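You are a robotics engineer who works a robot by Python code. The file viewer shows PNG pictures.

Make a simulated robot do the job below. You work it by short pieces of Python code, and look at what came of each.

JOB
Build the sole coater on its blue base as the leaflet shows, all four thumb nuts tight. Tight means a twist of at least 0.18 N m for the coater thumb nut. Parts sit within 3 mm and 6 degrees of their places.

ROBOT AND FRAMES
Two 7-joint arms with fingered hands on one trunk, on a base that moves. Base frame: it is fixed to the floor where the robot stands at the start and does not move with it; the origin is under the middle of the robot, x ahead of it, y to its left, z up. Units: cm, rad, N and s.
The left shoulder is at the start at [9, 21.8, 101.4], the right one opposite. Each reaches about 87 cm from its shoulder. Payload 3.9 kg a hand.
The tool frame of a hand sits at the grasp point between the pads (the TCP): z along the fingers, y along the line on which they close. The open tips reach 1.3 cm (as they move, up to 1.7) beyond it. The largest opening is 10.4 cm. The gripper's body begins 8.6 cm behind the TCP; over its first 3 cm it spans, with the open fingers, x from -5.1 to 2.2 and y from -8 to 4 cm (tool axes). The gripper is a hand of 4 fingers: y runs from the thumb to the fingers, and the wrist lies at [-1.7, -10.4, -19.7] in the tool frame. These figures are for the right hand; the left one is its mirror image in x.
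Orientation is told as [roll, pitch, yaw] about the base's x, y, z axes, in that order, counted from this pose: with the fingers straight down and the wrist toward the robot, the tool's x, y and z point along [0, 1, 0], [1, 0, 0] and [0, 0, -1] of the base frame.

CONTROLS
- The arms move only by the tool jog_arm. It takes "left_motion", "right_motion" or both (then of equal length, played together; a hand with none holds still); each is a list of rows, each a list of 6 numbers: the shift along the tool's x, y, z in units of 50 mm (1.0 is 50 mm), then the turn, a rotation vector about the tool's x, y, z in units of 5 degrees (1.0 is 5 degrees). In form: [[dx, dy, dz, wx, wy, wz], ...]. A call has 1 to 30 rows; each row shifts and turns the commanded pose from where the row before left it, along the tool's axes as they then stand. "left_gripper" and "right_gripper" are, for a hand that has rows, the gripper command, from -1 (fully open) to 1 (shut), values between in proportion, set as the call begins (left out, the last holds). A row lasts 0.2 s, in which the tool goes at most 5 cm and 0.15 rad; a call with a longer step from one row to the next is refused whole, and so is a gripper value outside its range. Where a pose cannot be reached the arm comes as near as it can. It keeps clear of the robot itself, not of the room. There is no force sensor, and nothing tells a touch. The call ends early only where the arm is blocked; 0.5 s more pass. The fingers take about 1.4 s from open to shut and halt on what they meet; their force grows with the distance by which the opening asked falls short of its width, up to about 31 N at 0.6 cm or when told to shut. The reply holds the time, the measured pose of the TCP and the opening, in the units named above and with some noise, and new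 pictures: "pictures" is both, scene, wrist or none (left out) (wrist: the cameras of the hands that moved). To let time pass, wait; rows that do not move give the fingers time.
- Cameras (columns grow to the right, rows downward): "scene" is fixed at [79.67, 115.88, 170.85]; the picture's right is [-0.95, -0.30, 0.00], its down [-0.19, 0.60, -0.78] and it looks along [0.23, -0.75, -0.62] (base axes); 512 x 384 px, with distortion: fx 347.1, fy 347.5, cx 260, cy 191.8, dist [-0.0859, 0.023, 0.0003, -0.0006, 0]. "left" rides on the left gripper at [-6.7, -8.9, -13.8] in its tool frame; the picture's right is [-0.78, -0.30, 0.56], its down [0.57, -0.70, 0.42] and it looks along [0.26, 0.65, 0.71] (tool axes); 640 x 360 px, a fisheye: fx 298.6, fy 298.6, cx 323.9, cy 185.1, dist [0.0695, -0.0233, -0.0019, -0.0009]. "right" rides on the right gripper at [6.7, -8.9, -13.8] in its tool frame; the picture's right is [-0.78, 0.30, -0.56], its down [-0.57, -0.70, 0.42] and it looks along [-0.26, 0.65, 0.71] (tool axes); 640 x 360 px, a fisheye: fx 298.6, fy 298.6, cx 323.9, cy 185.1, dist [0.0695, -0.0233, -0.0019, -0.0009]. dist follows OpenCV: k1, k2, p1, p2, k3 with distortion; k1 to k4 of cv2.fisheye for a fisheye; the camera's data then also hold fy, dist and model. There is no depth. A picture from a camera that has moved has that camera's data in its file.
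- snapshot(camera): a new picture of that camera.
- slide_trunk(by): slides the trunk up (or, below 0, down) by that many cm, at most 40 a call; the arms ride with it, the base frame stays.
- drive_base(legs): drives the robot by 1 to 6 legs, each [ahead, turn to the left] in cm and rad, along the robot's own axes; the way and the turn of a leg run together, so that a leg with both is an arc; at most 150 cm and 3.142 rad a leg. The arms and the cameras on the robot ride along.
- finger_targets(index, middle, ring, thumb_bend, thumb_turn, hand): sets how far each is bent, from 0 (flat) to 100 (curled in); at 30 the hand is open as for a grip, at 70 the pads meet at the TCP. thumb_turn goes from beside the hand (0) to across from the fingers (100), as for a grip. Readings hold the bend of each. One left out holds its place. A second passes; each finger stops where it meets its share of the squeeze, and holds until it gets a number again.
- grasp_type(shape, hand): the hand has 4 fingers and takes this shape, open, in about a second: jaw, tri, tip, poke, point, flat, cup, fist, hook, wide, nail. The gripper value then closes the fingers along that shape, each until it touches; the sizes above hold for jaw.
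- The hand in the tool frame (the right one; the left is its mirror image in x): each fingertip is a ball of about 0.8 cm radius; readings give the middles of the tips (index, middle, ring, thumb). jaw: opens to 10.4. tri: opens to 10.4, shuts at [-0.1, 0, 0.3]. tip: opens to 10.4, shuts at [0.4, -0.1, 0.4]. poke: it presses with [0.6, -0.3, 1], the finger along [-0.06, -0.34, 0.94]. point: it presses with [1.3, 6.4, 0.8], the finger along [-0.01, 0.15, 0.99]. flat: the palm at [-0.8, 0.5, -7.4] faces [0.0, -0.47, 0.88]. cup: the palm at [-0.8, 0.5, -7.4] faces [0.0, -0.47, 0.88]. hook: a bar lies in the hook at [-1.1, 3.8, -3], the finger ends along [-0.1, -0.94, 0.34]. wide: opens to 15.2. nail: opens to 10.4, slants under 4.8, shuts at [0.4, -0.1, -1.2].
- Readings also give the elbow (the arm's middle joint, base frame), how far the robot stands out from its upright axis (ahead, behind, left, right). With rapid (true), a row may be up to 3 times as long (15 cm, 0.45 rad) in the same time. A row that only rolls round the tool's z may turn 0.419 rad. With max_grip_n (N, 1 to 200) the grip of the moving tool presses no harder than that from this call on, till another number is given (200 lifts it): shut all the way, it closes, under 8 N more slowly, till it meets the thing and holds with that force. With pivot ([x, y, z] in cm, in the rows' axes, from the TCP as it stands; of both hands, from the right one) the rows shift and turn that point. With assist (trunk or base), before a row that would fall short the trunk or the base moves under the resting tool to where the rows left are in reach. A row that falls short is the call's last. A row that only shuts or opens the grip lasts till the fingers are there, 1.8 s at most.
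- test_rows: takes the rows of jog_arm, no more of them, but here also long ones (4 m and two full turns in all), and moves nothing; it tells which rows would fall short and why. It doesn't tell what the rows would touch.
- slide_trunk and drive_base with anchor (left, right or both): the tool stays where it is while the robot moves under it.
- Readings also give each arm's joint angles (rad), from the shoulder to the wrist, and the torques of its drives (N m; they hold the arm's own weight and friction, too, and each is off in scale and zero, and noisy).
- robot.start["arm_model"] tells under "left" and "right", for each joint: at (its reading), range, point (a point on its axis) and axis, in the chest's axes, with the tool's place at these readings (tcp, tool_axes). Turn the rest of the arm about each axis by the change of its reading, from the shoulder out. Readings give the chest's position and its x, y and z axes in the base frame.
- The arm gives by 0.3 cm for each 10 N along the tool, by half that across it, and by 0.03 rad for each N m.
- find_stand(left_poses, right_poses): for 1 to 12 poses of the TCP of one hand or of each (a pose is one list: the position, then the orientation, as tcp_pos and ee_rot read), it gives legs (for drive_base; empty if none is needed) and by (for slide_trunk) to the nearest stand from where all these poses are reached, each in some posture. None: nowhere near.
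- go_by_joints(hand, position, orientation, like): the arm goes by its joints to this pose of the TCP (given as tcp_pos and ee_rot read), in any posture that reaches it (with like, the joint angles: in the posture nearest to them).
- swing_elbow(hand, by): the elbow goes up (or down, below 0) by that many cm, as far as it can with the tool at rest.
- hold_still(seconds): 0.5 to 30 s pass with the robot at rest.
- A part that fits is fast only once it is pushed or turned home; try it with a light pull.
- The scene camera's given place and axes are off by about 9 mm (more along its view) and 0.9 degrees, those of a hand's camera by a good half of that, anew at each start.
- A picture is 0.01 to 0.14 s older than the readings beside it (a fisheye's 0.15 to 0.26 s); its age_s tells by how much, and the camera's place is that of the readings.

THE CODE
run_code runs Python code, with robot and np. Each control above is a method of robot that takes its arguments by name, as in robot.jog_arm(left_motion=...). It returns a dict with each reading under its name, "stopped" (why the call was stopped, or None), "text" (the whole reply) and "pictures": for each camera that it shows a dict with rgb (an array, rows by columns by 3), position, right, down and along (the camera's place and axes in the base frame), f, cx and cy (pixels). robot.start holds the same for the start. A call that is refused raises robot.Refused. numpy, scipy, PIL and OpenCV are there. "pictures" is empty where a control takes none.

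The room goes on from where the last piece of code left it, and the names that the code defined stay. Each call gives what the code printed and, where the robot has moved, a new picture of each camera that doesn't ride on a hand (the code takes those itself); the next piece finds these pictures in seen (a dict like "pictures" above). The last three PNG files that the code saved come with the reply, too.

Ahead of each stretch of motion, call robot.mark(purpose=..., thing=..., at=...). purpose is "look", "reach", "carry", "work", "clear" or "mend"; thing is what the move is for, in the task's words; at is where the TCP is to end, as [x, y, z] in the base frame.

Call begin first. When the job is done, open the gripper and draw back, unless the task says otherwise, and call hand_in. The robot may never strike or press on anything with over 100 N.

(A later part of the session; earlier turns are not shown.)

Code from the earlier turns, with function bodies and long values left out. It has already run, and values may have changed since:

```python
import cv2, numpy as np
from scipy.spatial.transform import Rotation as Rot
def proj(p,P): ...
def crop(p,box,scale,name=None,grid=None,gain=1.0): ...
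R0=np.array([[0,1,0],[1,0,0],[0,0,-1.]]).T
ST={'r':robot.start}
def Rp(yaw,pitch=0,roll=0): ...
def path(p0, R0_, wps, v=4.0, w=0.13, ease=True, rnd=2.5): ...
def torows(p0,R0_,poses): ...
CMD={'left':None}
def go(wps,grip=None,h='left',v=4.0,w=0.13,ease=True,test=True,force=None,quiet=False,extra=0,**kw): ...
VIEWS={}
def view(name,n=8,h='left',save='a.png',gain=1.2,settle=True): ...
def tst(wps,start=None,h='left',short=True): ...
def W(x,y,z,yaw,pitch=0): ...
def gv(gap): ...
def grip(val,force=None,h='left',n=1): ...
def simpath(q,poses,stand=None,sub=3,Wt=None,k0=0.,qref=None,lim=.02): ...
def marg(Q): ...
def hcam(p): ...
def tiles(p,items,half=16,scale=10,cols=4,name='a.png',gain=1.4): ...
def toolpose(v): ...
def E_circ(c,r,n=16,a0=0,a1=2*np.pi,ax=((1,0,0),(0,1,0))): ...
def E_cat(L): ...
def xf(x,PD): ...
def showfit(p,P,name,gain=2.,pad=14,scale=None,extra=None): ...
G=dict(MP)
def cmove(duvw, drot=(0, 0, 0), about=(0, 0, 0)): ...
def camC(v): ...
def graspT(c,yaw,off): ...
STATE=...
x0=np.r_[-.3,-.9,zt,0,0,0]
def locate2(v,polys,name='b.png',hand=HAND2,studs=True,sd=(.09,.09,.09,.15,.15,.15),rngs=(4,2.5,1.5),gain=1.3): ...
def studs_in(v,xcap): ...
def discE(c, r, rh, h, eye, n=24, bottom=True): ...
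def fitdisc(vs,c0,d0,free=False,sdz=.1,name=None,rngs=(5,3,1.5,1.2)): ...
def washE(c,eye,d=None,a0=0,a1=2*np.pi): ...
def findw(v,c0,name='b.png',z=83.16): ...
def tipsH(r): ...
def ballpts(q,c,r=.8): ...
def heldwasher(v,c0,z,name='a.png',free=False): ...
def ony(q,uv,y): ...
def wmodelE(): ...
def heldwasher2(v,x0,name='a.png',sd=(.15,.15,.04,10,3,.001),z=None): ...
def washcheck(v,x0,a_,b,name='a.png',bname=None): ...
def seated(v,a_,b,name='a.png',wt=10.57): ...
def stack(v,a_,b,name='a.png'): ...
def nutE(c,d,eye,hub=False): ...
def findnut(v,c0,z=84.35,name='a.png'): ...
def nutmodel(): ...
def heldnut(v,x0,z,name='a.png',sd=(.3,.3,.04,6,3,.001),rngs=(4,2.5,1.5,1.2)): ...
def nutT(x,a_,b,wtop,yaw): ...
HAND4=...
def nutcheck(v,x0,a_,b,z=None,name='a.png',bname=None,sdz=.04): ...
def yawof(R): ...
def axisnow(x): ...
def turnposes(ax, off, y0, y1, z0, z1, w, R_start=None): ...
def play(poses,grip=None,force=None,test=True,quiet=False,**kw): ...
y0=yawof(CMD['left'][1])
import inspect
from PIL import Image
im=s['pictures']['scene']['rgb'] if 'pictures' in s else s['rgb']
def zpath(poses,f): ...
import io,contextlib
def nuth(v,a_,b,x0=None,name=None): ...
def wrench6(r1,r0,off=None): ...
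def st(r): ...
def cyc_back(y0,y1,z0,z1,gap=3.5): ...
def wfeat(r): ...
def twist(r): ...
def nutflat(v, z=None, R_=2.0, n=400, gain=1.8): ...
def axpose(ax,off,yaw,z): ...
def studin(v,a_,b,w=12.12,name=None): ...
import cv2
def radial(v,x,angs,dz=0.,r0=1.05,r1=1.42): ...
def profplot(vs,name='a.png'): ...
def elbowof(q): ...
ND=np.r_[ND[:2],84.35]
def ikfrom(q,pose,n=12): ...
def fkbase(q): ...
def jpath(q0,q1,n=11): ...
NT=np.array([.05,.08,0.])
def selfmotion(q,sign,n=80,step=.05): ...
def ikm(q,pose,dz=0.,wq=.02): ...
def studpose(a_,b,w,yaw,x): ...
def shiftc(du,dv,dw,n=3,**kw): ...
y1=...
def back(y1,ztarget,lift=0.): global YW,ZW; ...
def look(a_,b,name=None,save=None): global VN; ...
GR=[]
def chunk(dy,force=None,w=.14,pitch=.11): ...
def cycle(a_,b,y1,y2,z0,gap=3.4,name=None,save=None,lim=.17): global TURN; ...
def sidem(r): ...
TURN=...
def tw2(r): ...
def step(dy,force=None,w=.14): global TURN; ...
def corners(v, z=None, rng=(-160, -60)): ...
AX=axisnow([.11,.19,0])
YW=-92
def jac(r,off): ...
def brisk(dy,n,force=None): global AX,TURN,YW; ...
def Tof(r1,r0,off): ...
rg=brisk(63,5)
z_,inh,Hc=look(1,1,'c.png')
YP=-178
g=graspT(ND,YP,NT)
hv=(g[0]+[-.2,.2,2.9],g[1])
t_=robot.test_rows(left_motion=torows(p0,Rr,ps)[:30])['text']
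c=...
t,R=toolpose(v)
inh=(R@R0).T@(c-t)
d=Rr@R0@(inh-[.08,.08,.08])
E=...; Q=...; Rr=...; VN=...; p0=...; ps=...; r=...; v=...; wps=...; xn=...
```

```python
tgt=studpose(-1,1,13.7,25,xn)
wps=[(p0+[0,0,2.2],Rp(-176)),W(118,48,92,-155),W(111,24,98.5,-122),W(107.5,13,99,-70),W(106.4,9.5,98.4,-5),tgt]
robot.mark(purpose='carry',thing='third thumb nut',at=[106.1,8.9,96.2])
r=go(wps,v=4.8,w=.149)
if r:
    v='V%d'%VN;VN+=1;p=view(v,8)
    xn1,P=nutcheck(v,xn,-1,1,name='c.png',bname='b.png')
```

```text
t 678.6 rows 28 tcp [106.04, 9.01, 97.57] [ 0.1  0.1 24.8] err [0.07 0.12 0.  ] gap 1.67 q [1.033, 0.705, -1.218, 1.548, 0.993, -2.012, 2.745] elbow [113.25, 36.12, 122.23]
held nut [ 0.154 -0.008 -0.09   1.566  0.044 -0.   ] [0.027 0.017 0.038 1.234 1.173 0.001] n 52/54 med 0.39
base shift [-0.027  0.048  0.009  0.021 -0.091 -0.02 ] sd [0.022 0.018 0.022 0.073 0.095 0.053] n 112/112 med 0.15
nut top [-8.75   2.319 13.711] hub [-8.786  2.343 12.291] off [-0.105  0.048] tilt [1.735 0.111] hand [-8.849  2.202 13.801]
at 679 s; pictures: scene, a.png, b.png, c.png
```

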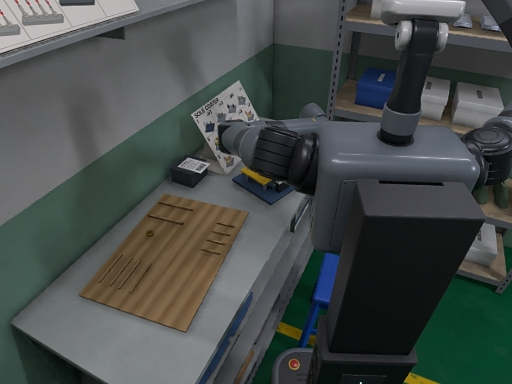

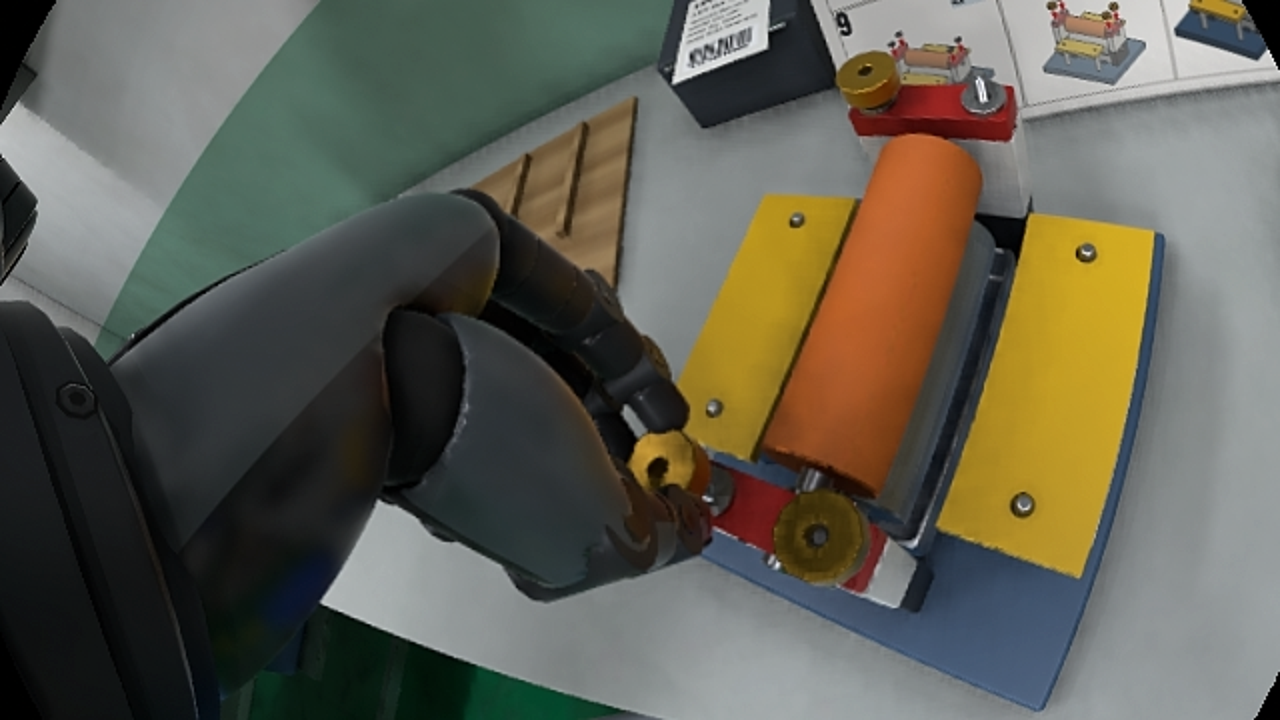

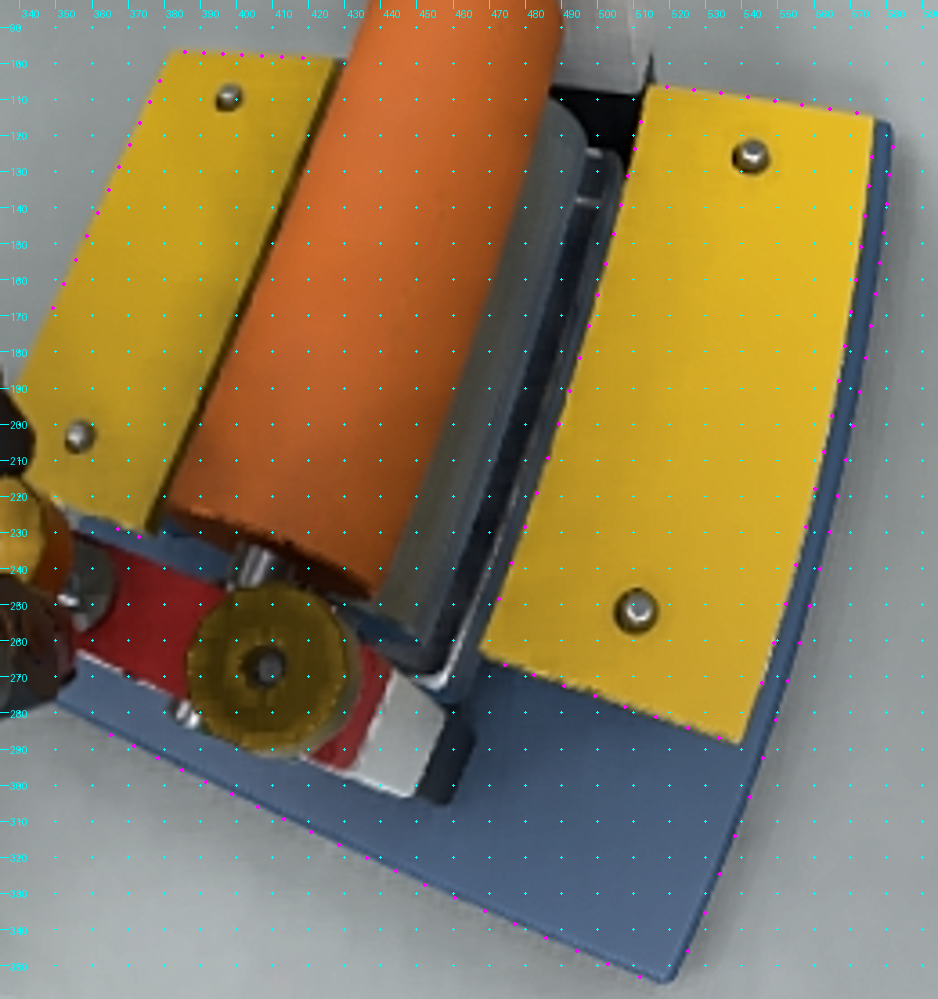

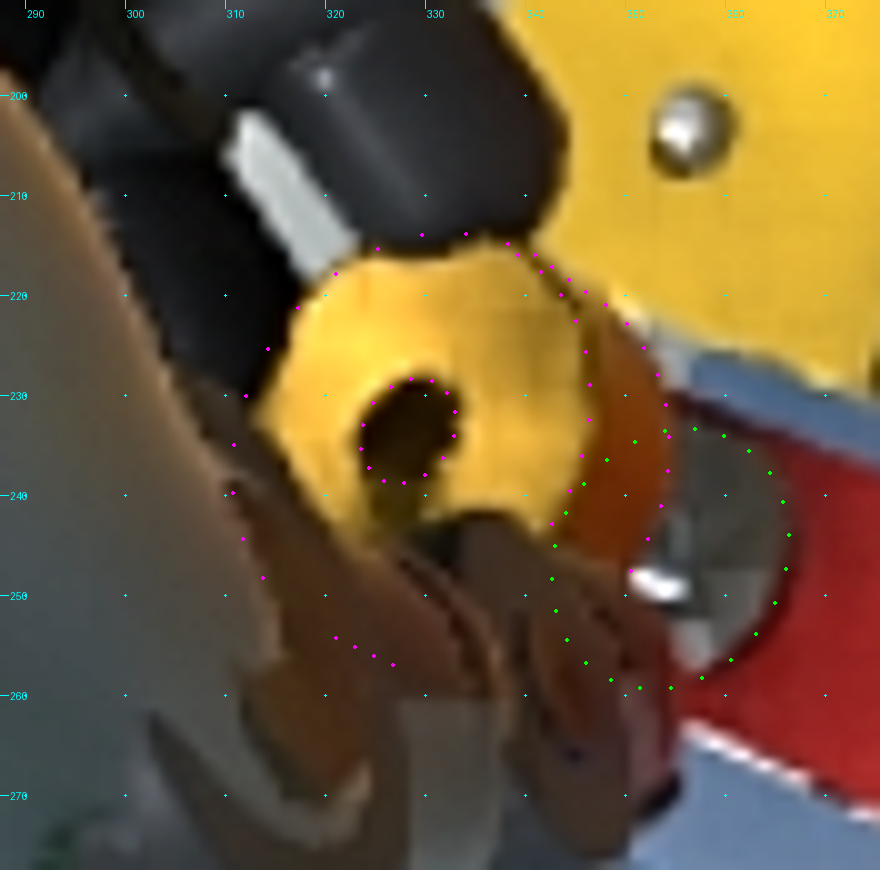

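```python
q=camC(v);E_=E_cat([E_circ((-G['sa'],-G['sb'],12.1),1.25,24),E_circ((-G['sa'],-G['sb'],11.78),.2,10)])
showfit(q,E_[0],'b.png',1.8,pad=8,scale=12)
rF=ST['r']
r=play([cmove((.1,0,-.15)),cmove((.11,0,-.35)),cmove((.11,0,-.6)),cmove((.11,0,-.82))]);print(wrench6(r,rF)[0])
v='V%d'%VN;VN+=1;p=view(v,8,save=None);xn2,P=nutcheck(v,xn1,-1,1,name='c.png',sdz=.07);print(wrench6(ST['r'],rF)[0])
```

```text
t 680.3 rows 4 tcp [106.08, 8.84, 96.88] [ 0.   0.1 24.7] err [ 0.01 -0.    0.13] gap 1.38 tips [-0.8, 1.36, 0.36] [-0.06, -0.98, 0.18] elbow [112.91, 36.15, 122.13]
[-0.25  0.42  0.06  0.09]
held nut [ 0.227 -0.07  -0.112  4.503  3.498 -0.   ] [0.039 0.024 0.057 1.066 1.262 0.001] n 49/54 med 0.40
base shift [-0.117  0.007  0.022  0.021 -0.118  0.001] sd [0.022 0.017 0.023 0.074 0.095 0.055] n 109/109 med 0.20
nut top [-8.408  2.274 13.001] hub [-8.552  2.274 11.588] off [ 0.128 -0.021] tilt [4.594 3.563] hand [-8.602  2.137 13.113]
[-0.04 -0.24 -1.12  0.02]
at 681 s; pictures: scene, b.png, c.png
```

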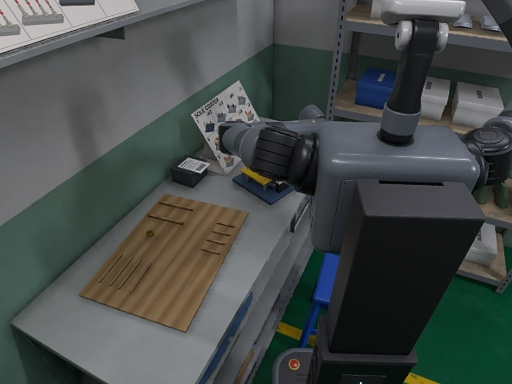

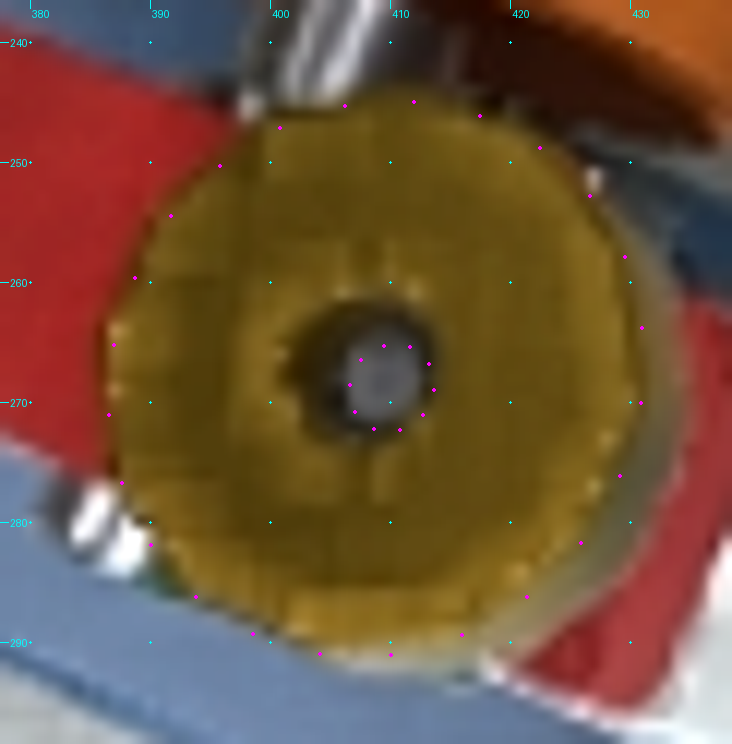

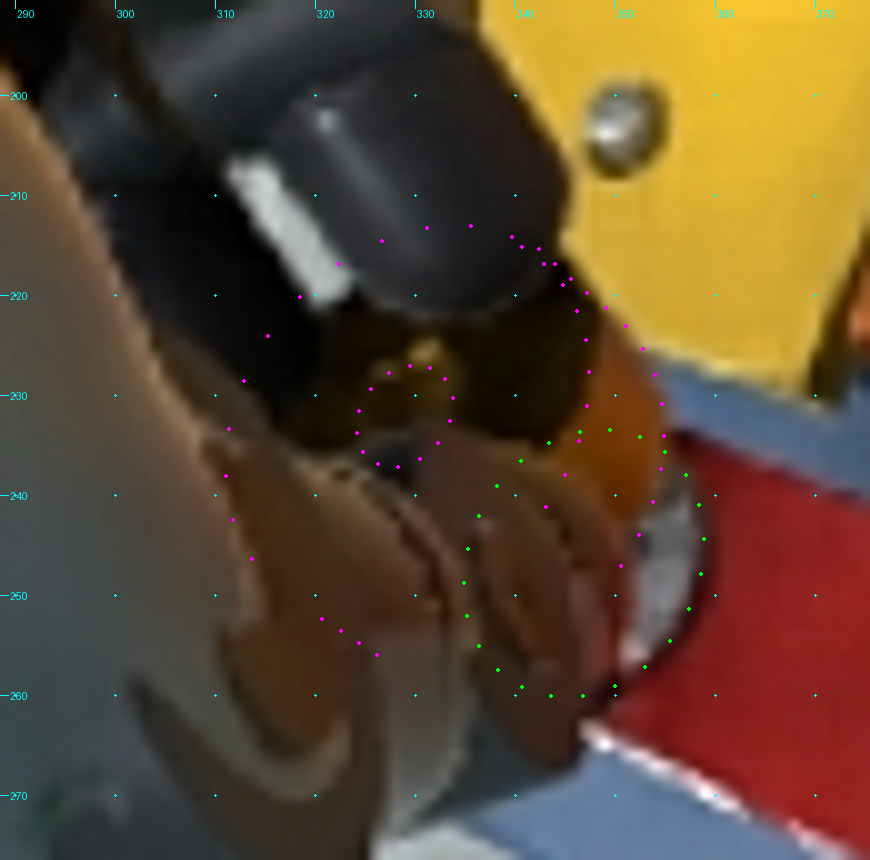

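```python
s=robot.snapshot(camera='left');print(s['text'][:600])
v='V%d'%VN;VN+=1;p=view(v,8,settle=False)
crop(p,(280,180,400,290),9,'c.png',None,2.0)
print(st(ST['r']),ST['r']['left_fingertips'])
```

```text
taken
tips [-0.8, 1.36, 0.36] [-0.05, -1.05, 0.2] gap 1.23 wrist [-0.88, -0.68, -0.02] [[-0.8, 1.36, 0.36], [1.06, 1.64, 0.53], [3.05, -0.52, -6.33], [-0.05, -1.05, 0.2]]
at 681 s; pictures: a.png, c.png
```

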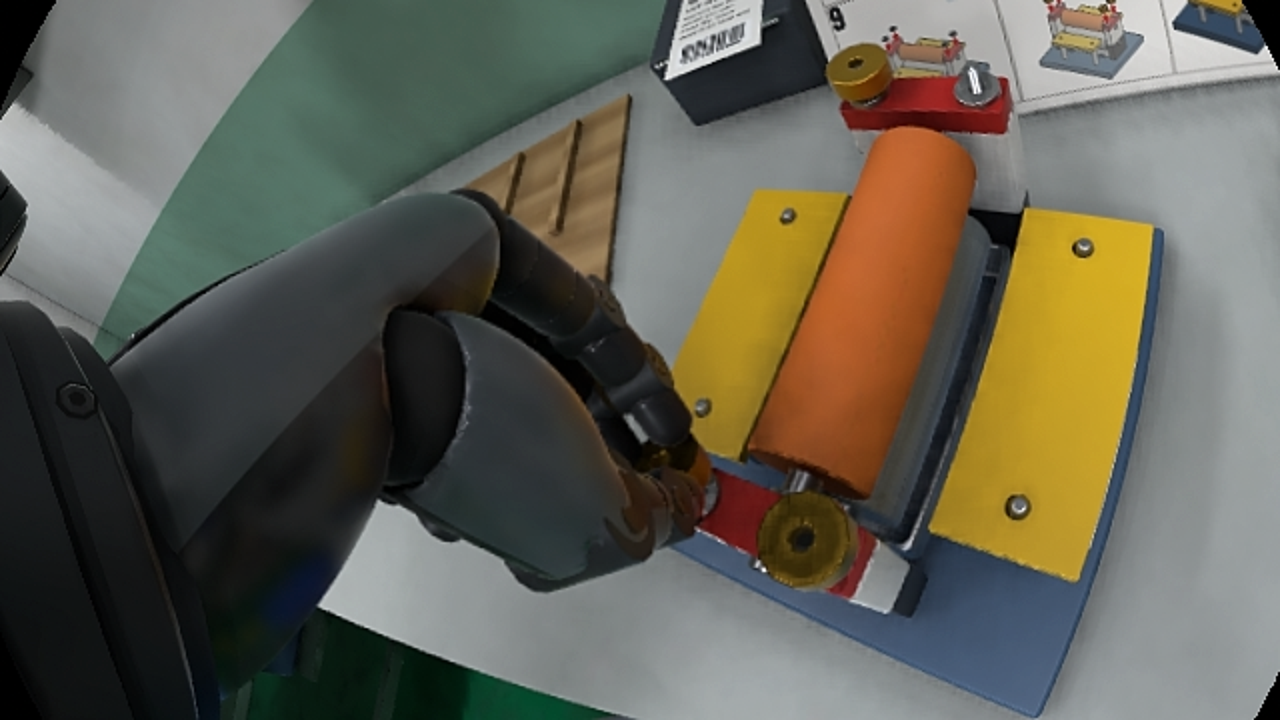

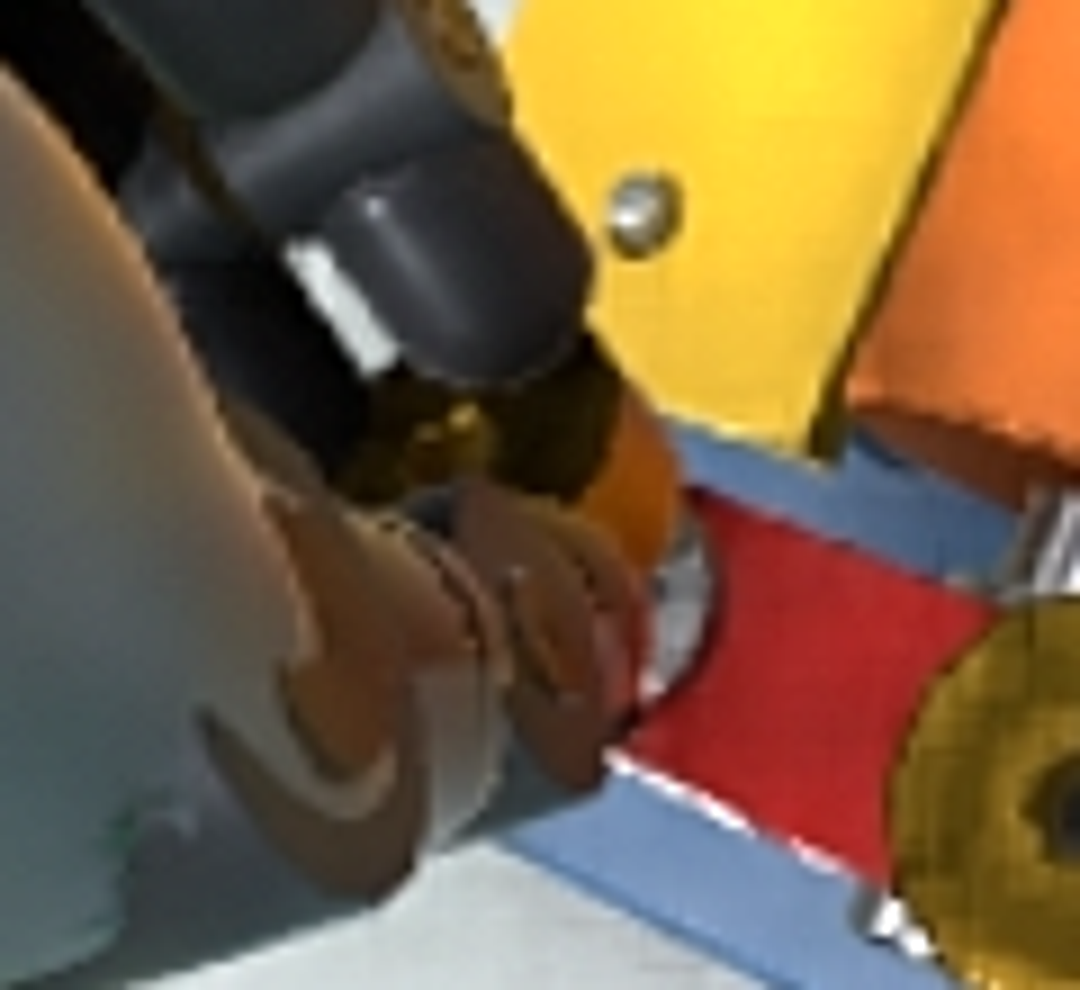

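```python
q=hcam(VIEWS[v]);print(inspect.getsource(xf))
Hc=locate2(v,[],name=None,hand=HAND4,studs=False);S_=lambda w:Hc[1].T@(np.array([-G['sa'],G['sb'],w])-Hc[0]);print('tip in hand',S_(11.78))
im=np.float32(VIEWS[v]['rgb']);x0,y0,x1,y1=305,205,365,262;sc=9
base=cv2.resize(np.uint8(255*np.clip(im[y0:y1,x0:x1]/140,0,1)**.55),None,fx=sc,fy=sc,interpolation=cv2.INTER_CUBIC)
def full(x): 
    M=E_cat([E_circ((0,0,0),1.2,36),E_circ((0,0,-.85),1.25,36),E_circ((0,0,0),.33,14)]);return xf(x,M)[0]
tiles=[base.copy()]
for x in([.55,.1,-.5,0,19,0],[.35,0,-.25,5,10,0],[.08,.16,-.7,0,0,0]):
    b_=base.copy()
    for k,(u_,v_) in enumerate(proj(q,full(np.array(x,float)))): cv2.circle(b_,(int((u_-x0+.5)*sc),int((v_-y0+.5)*sc)),2,(255,0,255) if k<36 or k>=72 else (0,255,255),-1)
    tiles.append(b_)
Image.fromarray(np.concatenate([np.concatenate(tiles[:2],1),np.concatenate(tiles[2:],1)],0)).save('c.png')
```

```text
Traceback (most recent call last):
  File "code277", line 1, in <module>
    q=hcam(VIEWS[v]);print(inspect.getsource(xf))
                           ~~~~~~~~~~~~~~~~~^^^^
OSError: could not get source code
at 681 s; pictures: none, as the robot has not moved
```

```python
q=hcam(VIEWS[v])
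Hc=locate2(v,[],name=None,hand=HAND4,studs=False);S_=lambda w:Hc[1].T@(np.array([-G['sa'],G['sb'],w])-Hc[0]);print('tip in hand',S_(11.78))
im=np.float32(VIEWS[v]['rgb']);x0,y0,x1,y1=305,205,365,262;sc=9
base=cv2.resize(np.uint8(255*np.clip(im[y0:y1,x0:x1]/140,0,1)**.55),None,fx=sc,fy=sc,interpolation=cv2.INTER_CUBIC)
def full(x): 
    M=E_cat([E_circ((0,0,0),1.2,36),E_circ((0,0,-.85),1.25,36),E_circ((0,0,0),.33,14)]);return x[:3]+Rot.from_rotvec(np.radians(x[3:])).apply(M[0])
tiles=[base.copy()]
for x in([.55,.1,-.5,0,19,0],[.35,0,-.25,5,10,0],[.08,.16,-.7,0,0,0]):
    b_=base.copy()
    for k,(u_,v_) in enumerate(proj(q,full(np.array(x,float)))): cv2.circle(b_,(int((u_-x0+.5)*sc),int((v_-y0+.5)*sc)),2,(255,0,255) if k<36 or k>=72 else (0,255,255),-1)
    tiles.append(b_)
Image.fromarray(np.concatenate([np.concatenate(tiles[:2],1),np.concatenate(tiles[2:],1)],0)).save('c.png')
```

```text
base shift [-0.12   0.005  0.027  0.028 -0.126  0.009] sd [0.022 0.017 0.022 0.073 0.095 0.055] n 109/109 med 0.21
tip in hand [ 0.076  0.157 -1.328]
at 681 s; pictures: c.png
```

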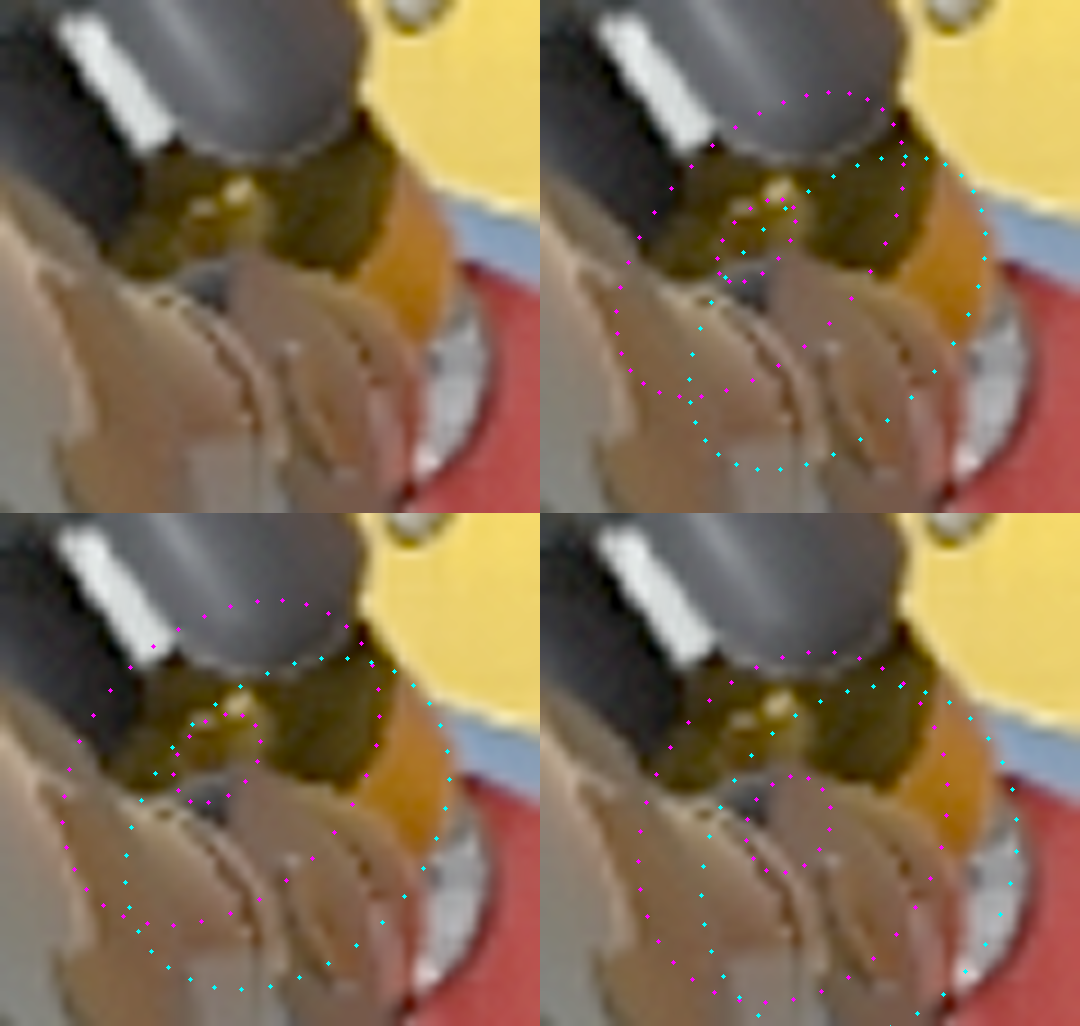

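```python
robot.mark(purpose='mend',thing='third thumb nut',at=[106.1,8.9,96.1])
r=grip(gv(2.7))
v='V%d'%VN;VN+=1;p=view(v,8)
crop(p,(290,195,380,275),11,'c.png',None,2.0)
```

```text
t 682.1 gap 2.78 tips [[-0.85, 2.2, 0.4], [1.16, 2.05, 0.37], [2.99, -0.72, -5.53], [-0.06, -2.15, 0.36]] bend [59.0, 60.0, 96.0, 59.0, 100.0] tcp [106.1, 8.86, 96.87] None
at 683 s; pictures: scene, a.png, c.png
```

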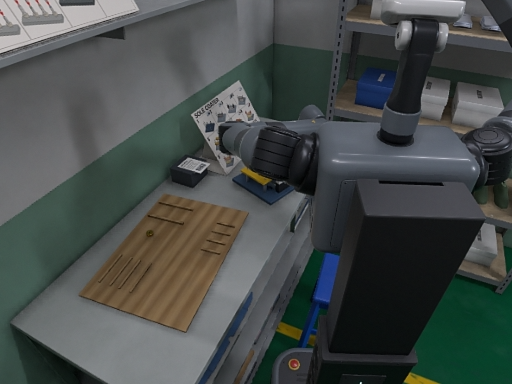

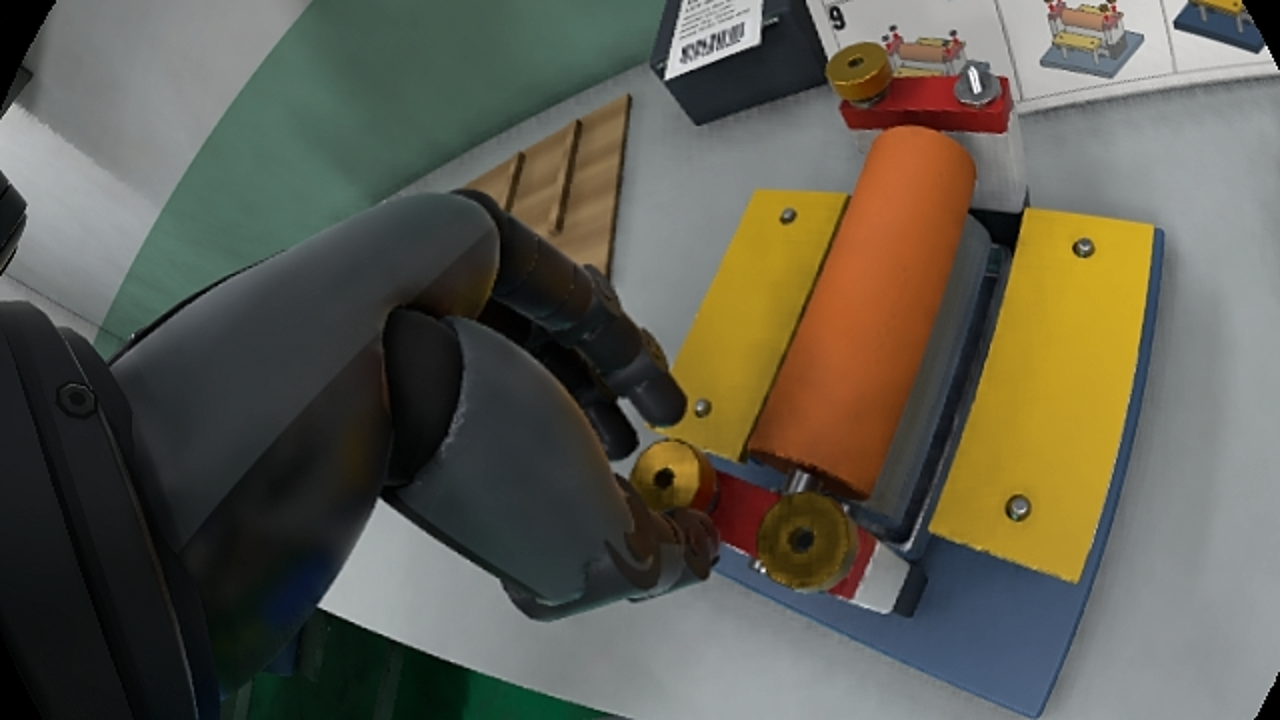

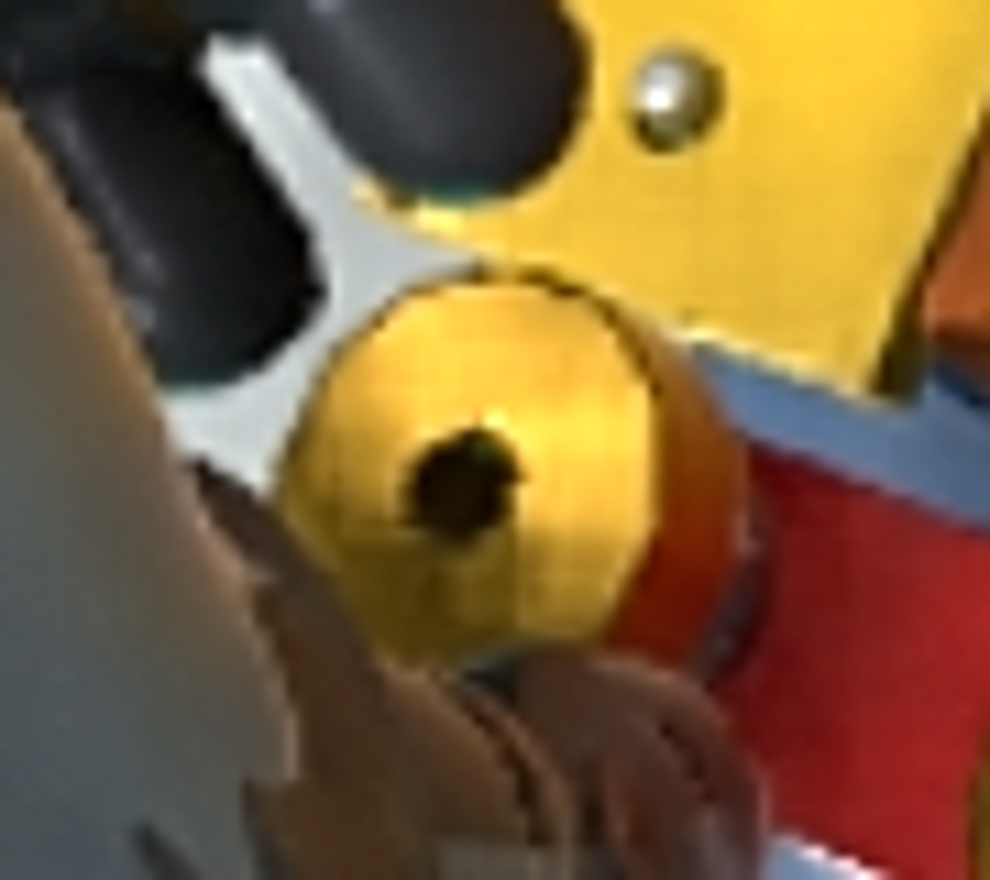

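```python
z_,inh,Hc=nuth(v,-1,1,[.08,.16,-.68,3.5,-1.5,0],name='b.png')
NO=np.array([.08,.10,.12]);p0,Rr=CMD['left']
AX=axisnow([inh[0],inh[1],0]);ZW=p0[2]+(12.43-Hc[0][2])-.13;YW=25;TURN=0;print(AX,ZW)
tg=axpose(AX,NO,YW,ZW)
r=play([((p0+tg[0])/2,Rr),tg])
robot.mark(purpose='work',thing='third thumb nut',at=[106.1,8.9,95.9])
r=grip(1,12)
z0=ZW;ps=zpath(turnposes(AX,NO,25,-175,0,0,.14),lambda y:np.interp(y,[-175,5,25],[z0-.13,z0-.08,z0]))
r=play(ps);YW=-175;ZW=z0-.13;TURN=200;print(tw2(r),sidem(r));rg=r
with contextlib.redirect_stdout(io.StringIO()): r=grip(gv(3.3))
look(-1,1,'c.png','a.png');Tof(rg,ST['r'],NO);print(ST['r']['left_tcp_pos'],ST['r']['left_joint angles'])
```

```text
V179 top w 12.493 miss [ 0.029 -0.001] free fit [-8.646  2.4   12.352] in hand [ 0.07  0.14 -0.61] hand [-8.58  2.15 13.1 ]
[106.067   9.     96.745] 95.94641600995972
t 683.3 rows 2 tcp [105.93, 9.0, 96.03] [ 0.1  0.1 24.7] err [-0.11  0.12  0.08] gap 2.75 tips [-0.91, 2.06, 0.36] [-0.06, -2.24, 0.31] elbow [112.51, 36.36, 121.36]
t 684.6 gap 1.97 tips [[-0.85, 1.71, 0.36], [1.02, 1.66, 0.24], [2.97, -0.7, -6.01], [0.02, -1.71, 0.26]] bend [63.0, 64.0, 99.0, 63.0, 100.0] tcp [106.04, 8.93, 95.92] None
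t 690.3 rows 26 tcp [106.23, 9.12, 95.91] [   0.3   -0.3 -175.2] err [0.09 0.01 0.09] gap 1.93 tips [-0.76, 1.55, 0.38] [0.03, -1.8, 0.2] elbow [118.79, 40.3, 129.96]
0.01841978685028942 [-0.57   0.891]
V180 top w 12.281 miss [-0.076  0.033] free fit [-8.759  2.321 12.271] in hand [0.05 0.06 0.04] hand [-8.74  2.41 12.24]
F [ 3.7  3.8 -1.8] T raw -0.06 corrected 0.01 dt [ 0.38  0.98 -0.05]
[106.09, 9.02, 95.98] [1.196, 1.049, -1.41, 1.374, 2.262, -1.082, -1.454]
at 692 s; pictures: scene, b.png, a.png, c.png
```

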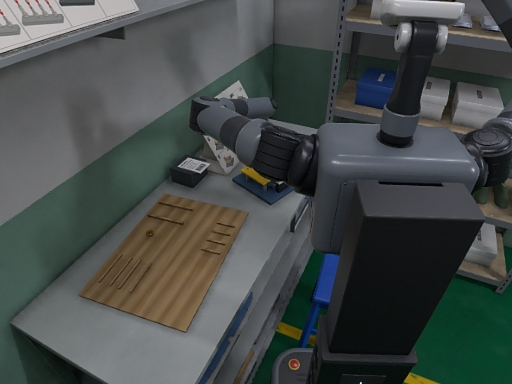

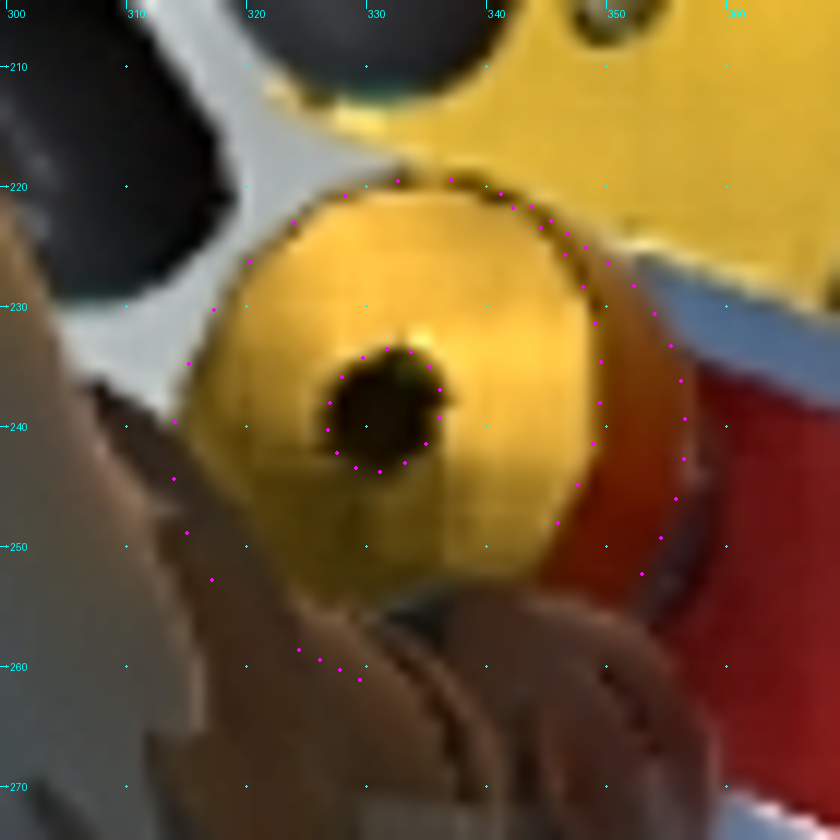

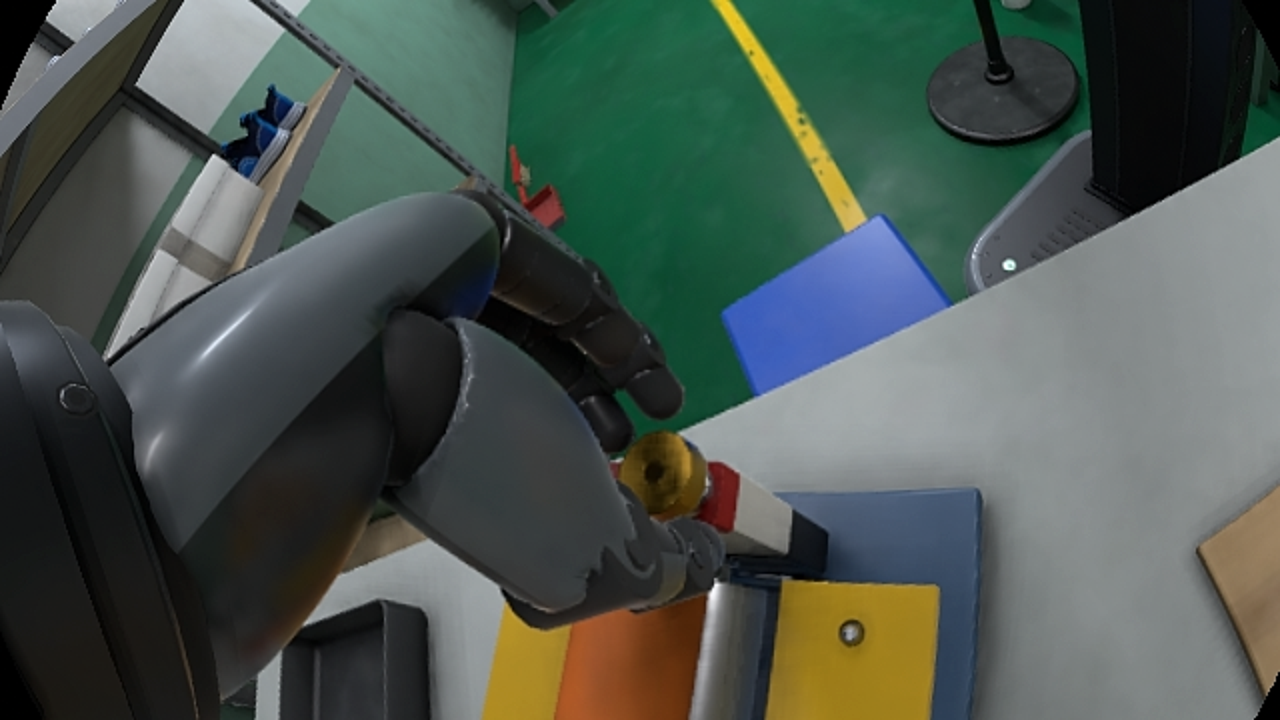

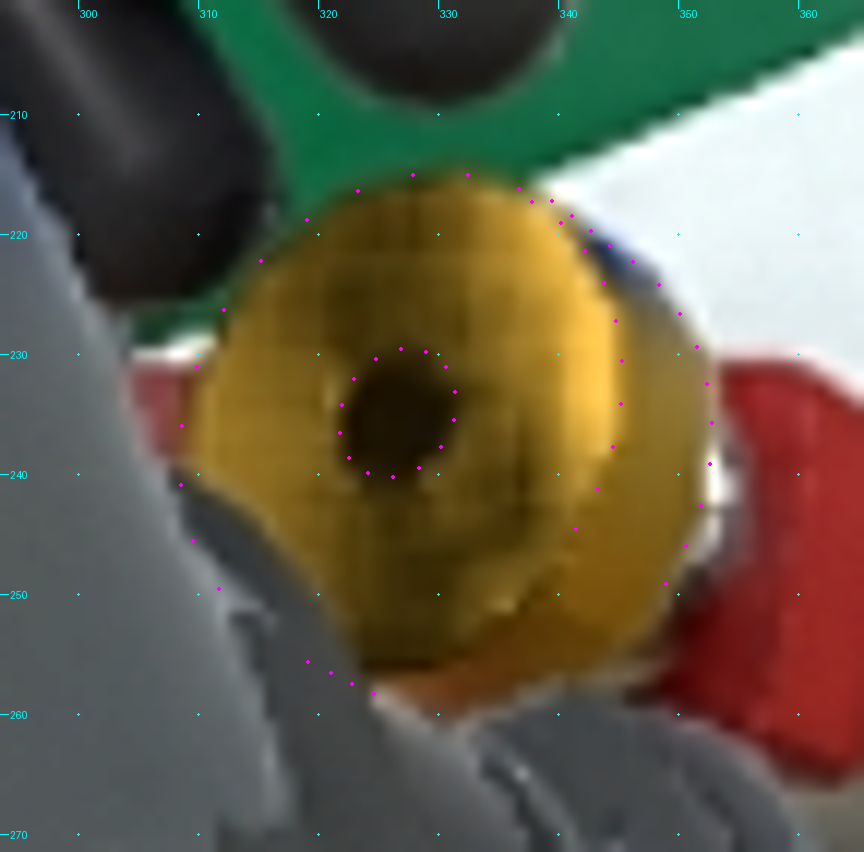

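```python
def back(y1,ztarget,lift=None):
    global YW,ZW
    z1=ZW+float(np.clip(ztarget-ST['r']['left_tcp_pos'][2],-.25,.25))
    ps=turnposes(AX,NO,YW,y1,ZW,z1,.147)
    if LIFT is not None:
        ys=[(yawof(R_)+200)%360-200 for _,R_ in ps];ps=[(p_+[0,0,np.interp(y,*LIFT)],R_) for (p_,R_),y in zip(ps,ys)]
    r=play(ps,quiet=True);YW=y1;ZW=z1;print('back: tcp',r['left_tcp_pos'],'q',r['left_joint angles']);return r
LIFT=([-175,-171,-163,-152,-85,-20],[0,.4,.95,1.2,1.2,0])
def cycle(a_,b,y1,y2,z0,gap=3.3,name=None,save=None,lim=.13):
    global TURN
    back(y1,z0-.1*TURN/360)
    with contextlib.redirect_stdout(io.StringIO()): r=grip(1,12)
    print('grip',st(r),r['left_tcp_pos'])
    tw=step(y1-y2)
    if tw>lim: print('twist high, TURN',TURN);return False
    rg=ST['r']
    with contextlib.redirect_stdout(io.StringIO()): r=grip(gv(gap))
    look(a_,b,name,save);Tof(rg,ST['r'],NO);print('tcp',ST['r']['left_tcp_pos']);return True
AX=AX+[0,-.03,0]
for k in range(2):
    if not cycle(-1,1,25,-175,96.0,name='c.png',save='a.png'): break
```

```text
back: tcp [106.0, 8.82, 95.72] q [1.084, 0.71, -1.328, 1.518, 1.051, -1.922, 2.772]
grip tips [-0.82, 1.71, 0.36] [-0.03, -1.58, 0.08] gap 1.84 wrist [-0.82, -0.57, -0.02] [105.99, 8.84, 95.77]
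yaw -175 TURN 400 tcp [106.26, 9.0, 95.78] tips [-0.82, 1.71, 0.36] [1.21, 1.52, 0.35] [0.05, -1.74, 0.23] side [-0.28  0.99] twist 0.078
V181 top w 12.202 miss [-0.043  0.019] free fit [-8.688  2.397 12.317] in hand [0.03 0.07 0.06] hand [-8.73  2.39 12.14]
F [1.8 4.4 0.3] T raw 0.01 corrected 0.09 dt [ 0.1   1.   -0.14]
tcp [106.05, 8.95, 95.83]
back: tcp [106.16, 8.71, 96.05] q [1.133, 0.723, -1.382, 1.52, 1.103, -1.895, 2.789]
grip tips [-0.73, 1.55, 0.46] [0.02, -1.66, 0.3] gap 1.77 wrist [-0.69, -0.41, -0.08] [106.27, 8.63, 95.97]
yaw -175 TURN 600 tcp [106.23, 9.43, 95.84] tips [-0.85, 1.49, 0.33] [1.19, 1.74, 0.31] [0.11, -1.74, 0.17] side [0.18 1.63] twist 0.001
V182 top w 12.183 miss [-0.069  0.031] free fit [-8.706  2.423 12.319] in hand [ 0.05 -0.08 -0.06] hand [-8.67  2.28 12.24]
F [ 1.5  6.6 -3.8] T raw -0.08 corrected 0.04 dt [ 0.51 -1.37 -0.17]
tcp [106.2, 8.91, 95.91]
at 722 s; pictures: scene, a.png, c.png
```

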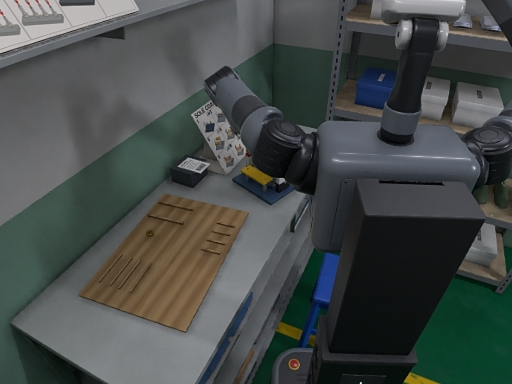

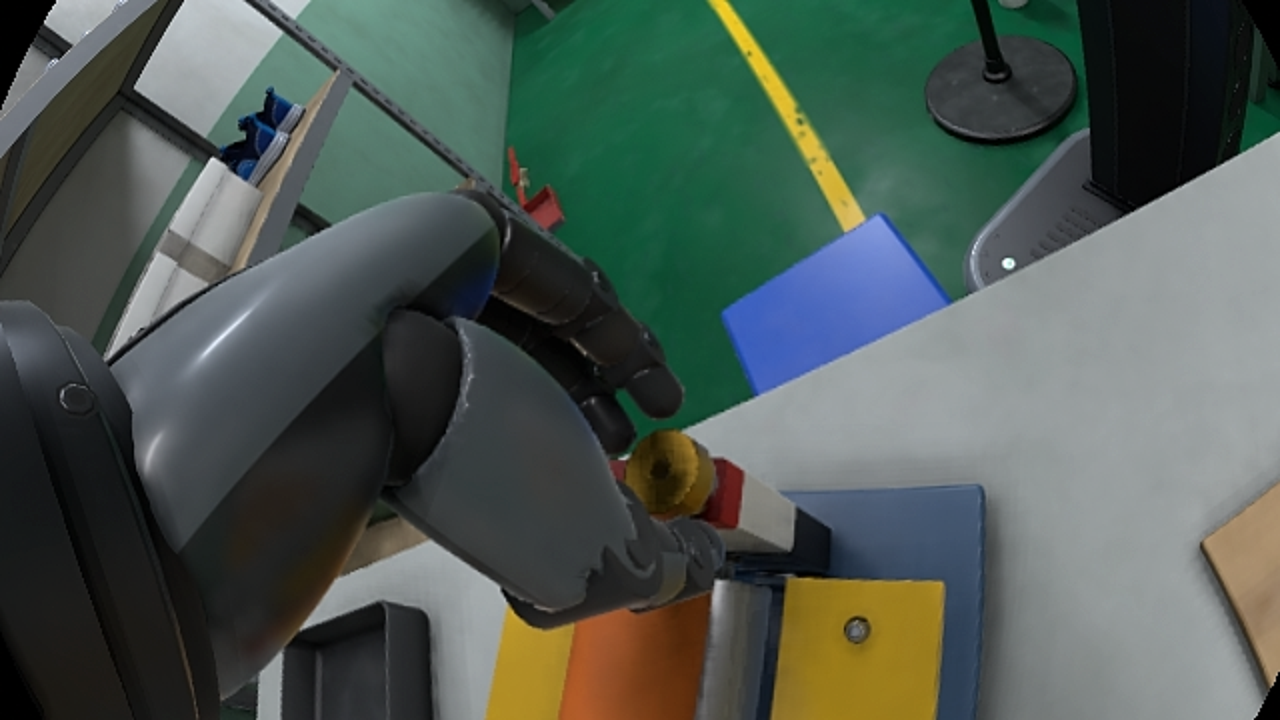

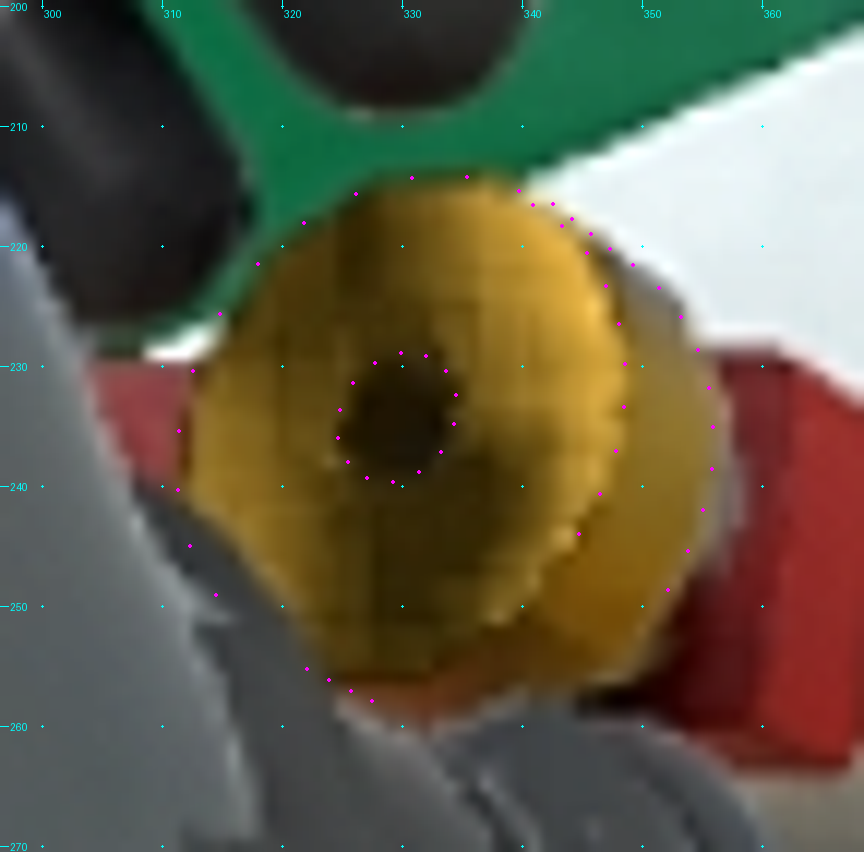

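```python
q=ST['r']['left_joint angles'];print(q,ST['r']['left_elbow'],ST['r']['time_s'])
ps=turnposes(AX,NO,-175,25,ZW,ZW,.147);print(robot.test_rows(left_motion=torows(*CMD['left'],ps))['text'][:200])
Q,E=simpath(q,ps)
for k in range(0,len(ps),2): print(round(yawof(ps[k][1])),Q[k].round(2),E[k].round(2),fkbase(Q[k])[2][3].round())
print('self-motion, elbow down');Q=selfmotion(q,-1,60)
for q_ in Q[::5]: print(q_.round(2),fkbase(q_)[2][3].round(),round(marg(q_[None])[0],2))
```

```text
[1.593, 0.904, -2.424, 1.196, 0.082, 0.963, 0.949] [115.4, 36.14, 136.01] 721.9
every row is in reach
left fingertips at the last pose, as now bent (base frame): [[108.6, 8.7, 95.5], [107.8, 10.5, 95.5], [104.2, 11.0, 101.3], [103.7, 7.5, 95.6]]
-171 [ 1.62  0.94 -2.43  1.26  0.09  0.89  1.  ] 0.0 [116.  37. 137.]
-154 [ 1.64  1.04 -2.42  1.44  0.15  0.64  1.14] 0.0 [117.  39. 138.]
-138 [ 1.66  1.13 -2.41  1.61  0.22  0.37  1.27] 0.0 [118.  41. 139.]
-121 [ 1.65  1.19 -2.36  1.75  0.29  0.09  1.39] 0.0 [119.  42. 139.]
-104 [ 1.59  1.24 -2.27  1.87  0.34 -0.2   1.53] 0.0 [120.  43. 139.]
-88 [ 1.55  1.24 -2.2   1.95  0.38 -0.48  1.72] 0.0 [120.  43. 138.]
-71 [ 1.54  1.19 -2.16  1.99  0.46 -0.74  1.91] 0.0 [120.  42. 137.]
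-54 [ 1.54  1.12 -2.11  2.    0.6  -0.97  2.1 ] 0.0 [119.  40. 137.]
-38 [ 1.53  1.03 -2.05  1.97  0.77 -1.17  2.28] 0.0 [117.  38. 136.]
-21 [ 1.52  0.95 -1.99  1.9   0.96 -1.33  2.45] 0.0 [116.  36. 136.]
-4 [ 1.5   0.87 -1.92  1.79  1.14 -1.46  2.61] 0.0 [114.  35. 135.]
12 [ 1.48  0.79 -1.85  1.66  1.32 -1.57  2.77] 0.0 [113.  34. 133.]
25 [ 1.46  0.74 -1.81  1.55  1.44 -1.64  2.88] 0.0 [112.  33. 133.]
self-motion, elbow down
[ 1.58  0.91 -2.39  1.19  0.05  0.97  0.97] [115.  36. 136.] 0.17
[ 1.5   0.95 -2.24  1.16 -0.1   0.98  1.05] [116.  37. 135.] 0.32
[ 1.41  0.98 -2.09  1.13 -0.25  1.01  1.12] [117.  38. 133.] 0.48
[ 1.32  1.   -1.92  1.11 -0.4   1.04  1.19] [118.  39. 131.] 0.64
[ 1.23  1.01 -1.75  1.08 -0.54  1.08  1.25] [118.  40. 130.] 0.81
[ 1.14  1.   -1.58  1.06 -0.68  1.13  1.31] [118.  40. 128.] 0.88
[ 1.05  0.98 -1.41  1.04 -0.82  1.18  1.35] [118.  41. 126.] 0.83
[ 0.97  0.95 -1.23  1.02 -0.95  1.24  1.39] [118.  41. 124.] 0.77
[ 0.89  0.91 -1.06  1.   -1.09  1.3   1.42] [118.  42. 122.] 0.71
[ 0.82  0.86 -0.89  0.99 -1.24  1.36  1.45] [117.  42. 121.] 0.64
[ 0.76  0.8  -0.72  0.98 -1.38  1.43  1.46] [116.  42. 119.] 0.57
[ 0.71  0.73 -0.55  0.97 -1.53  1.5   1.47] [115.  42. 117.] 0.5
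at 722 s; pictures: scene
```

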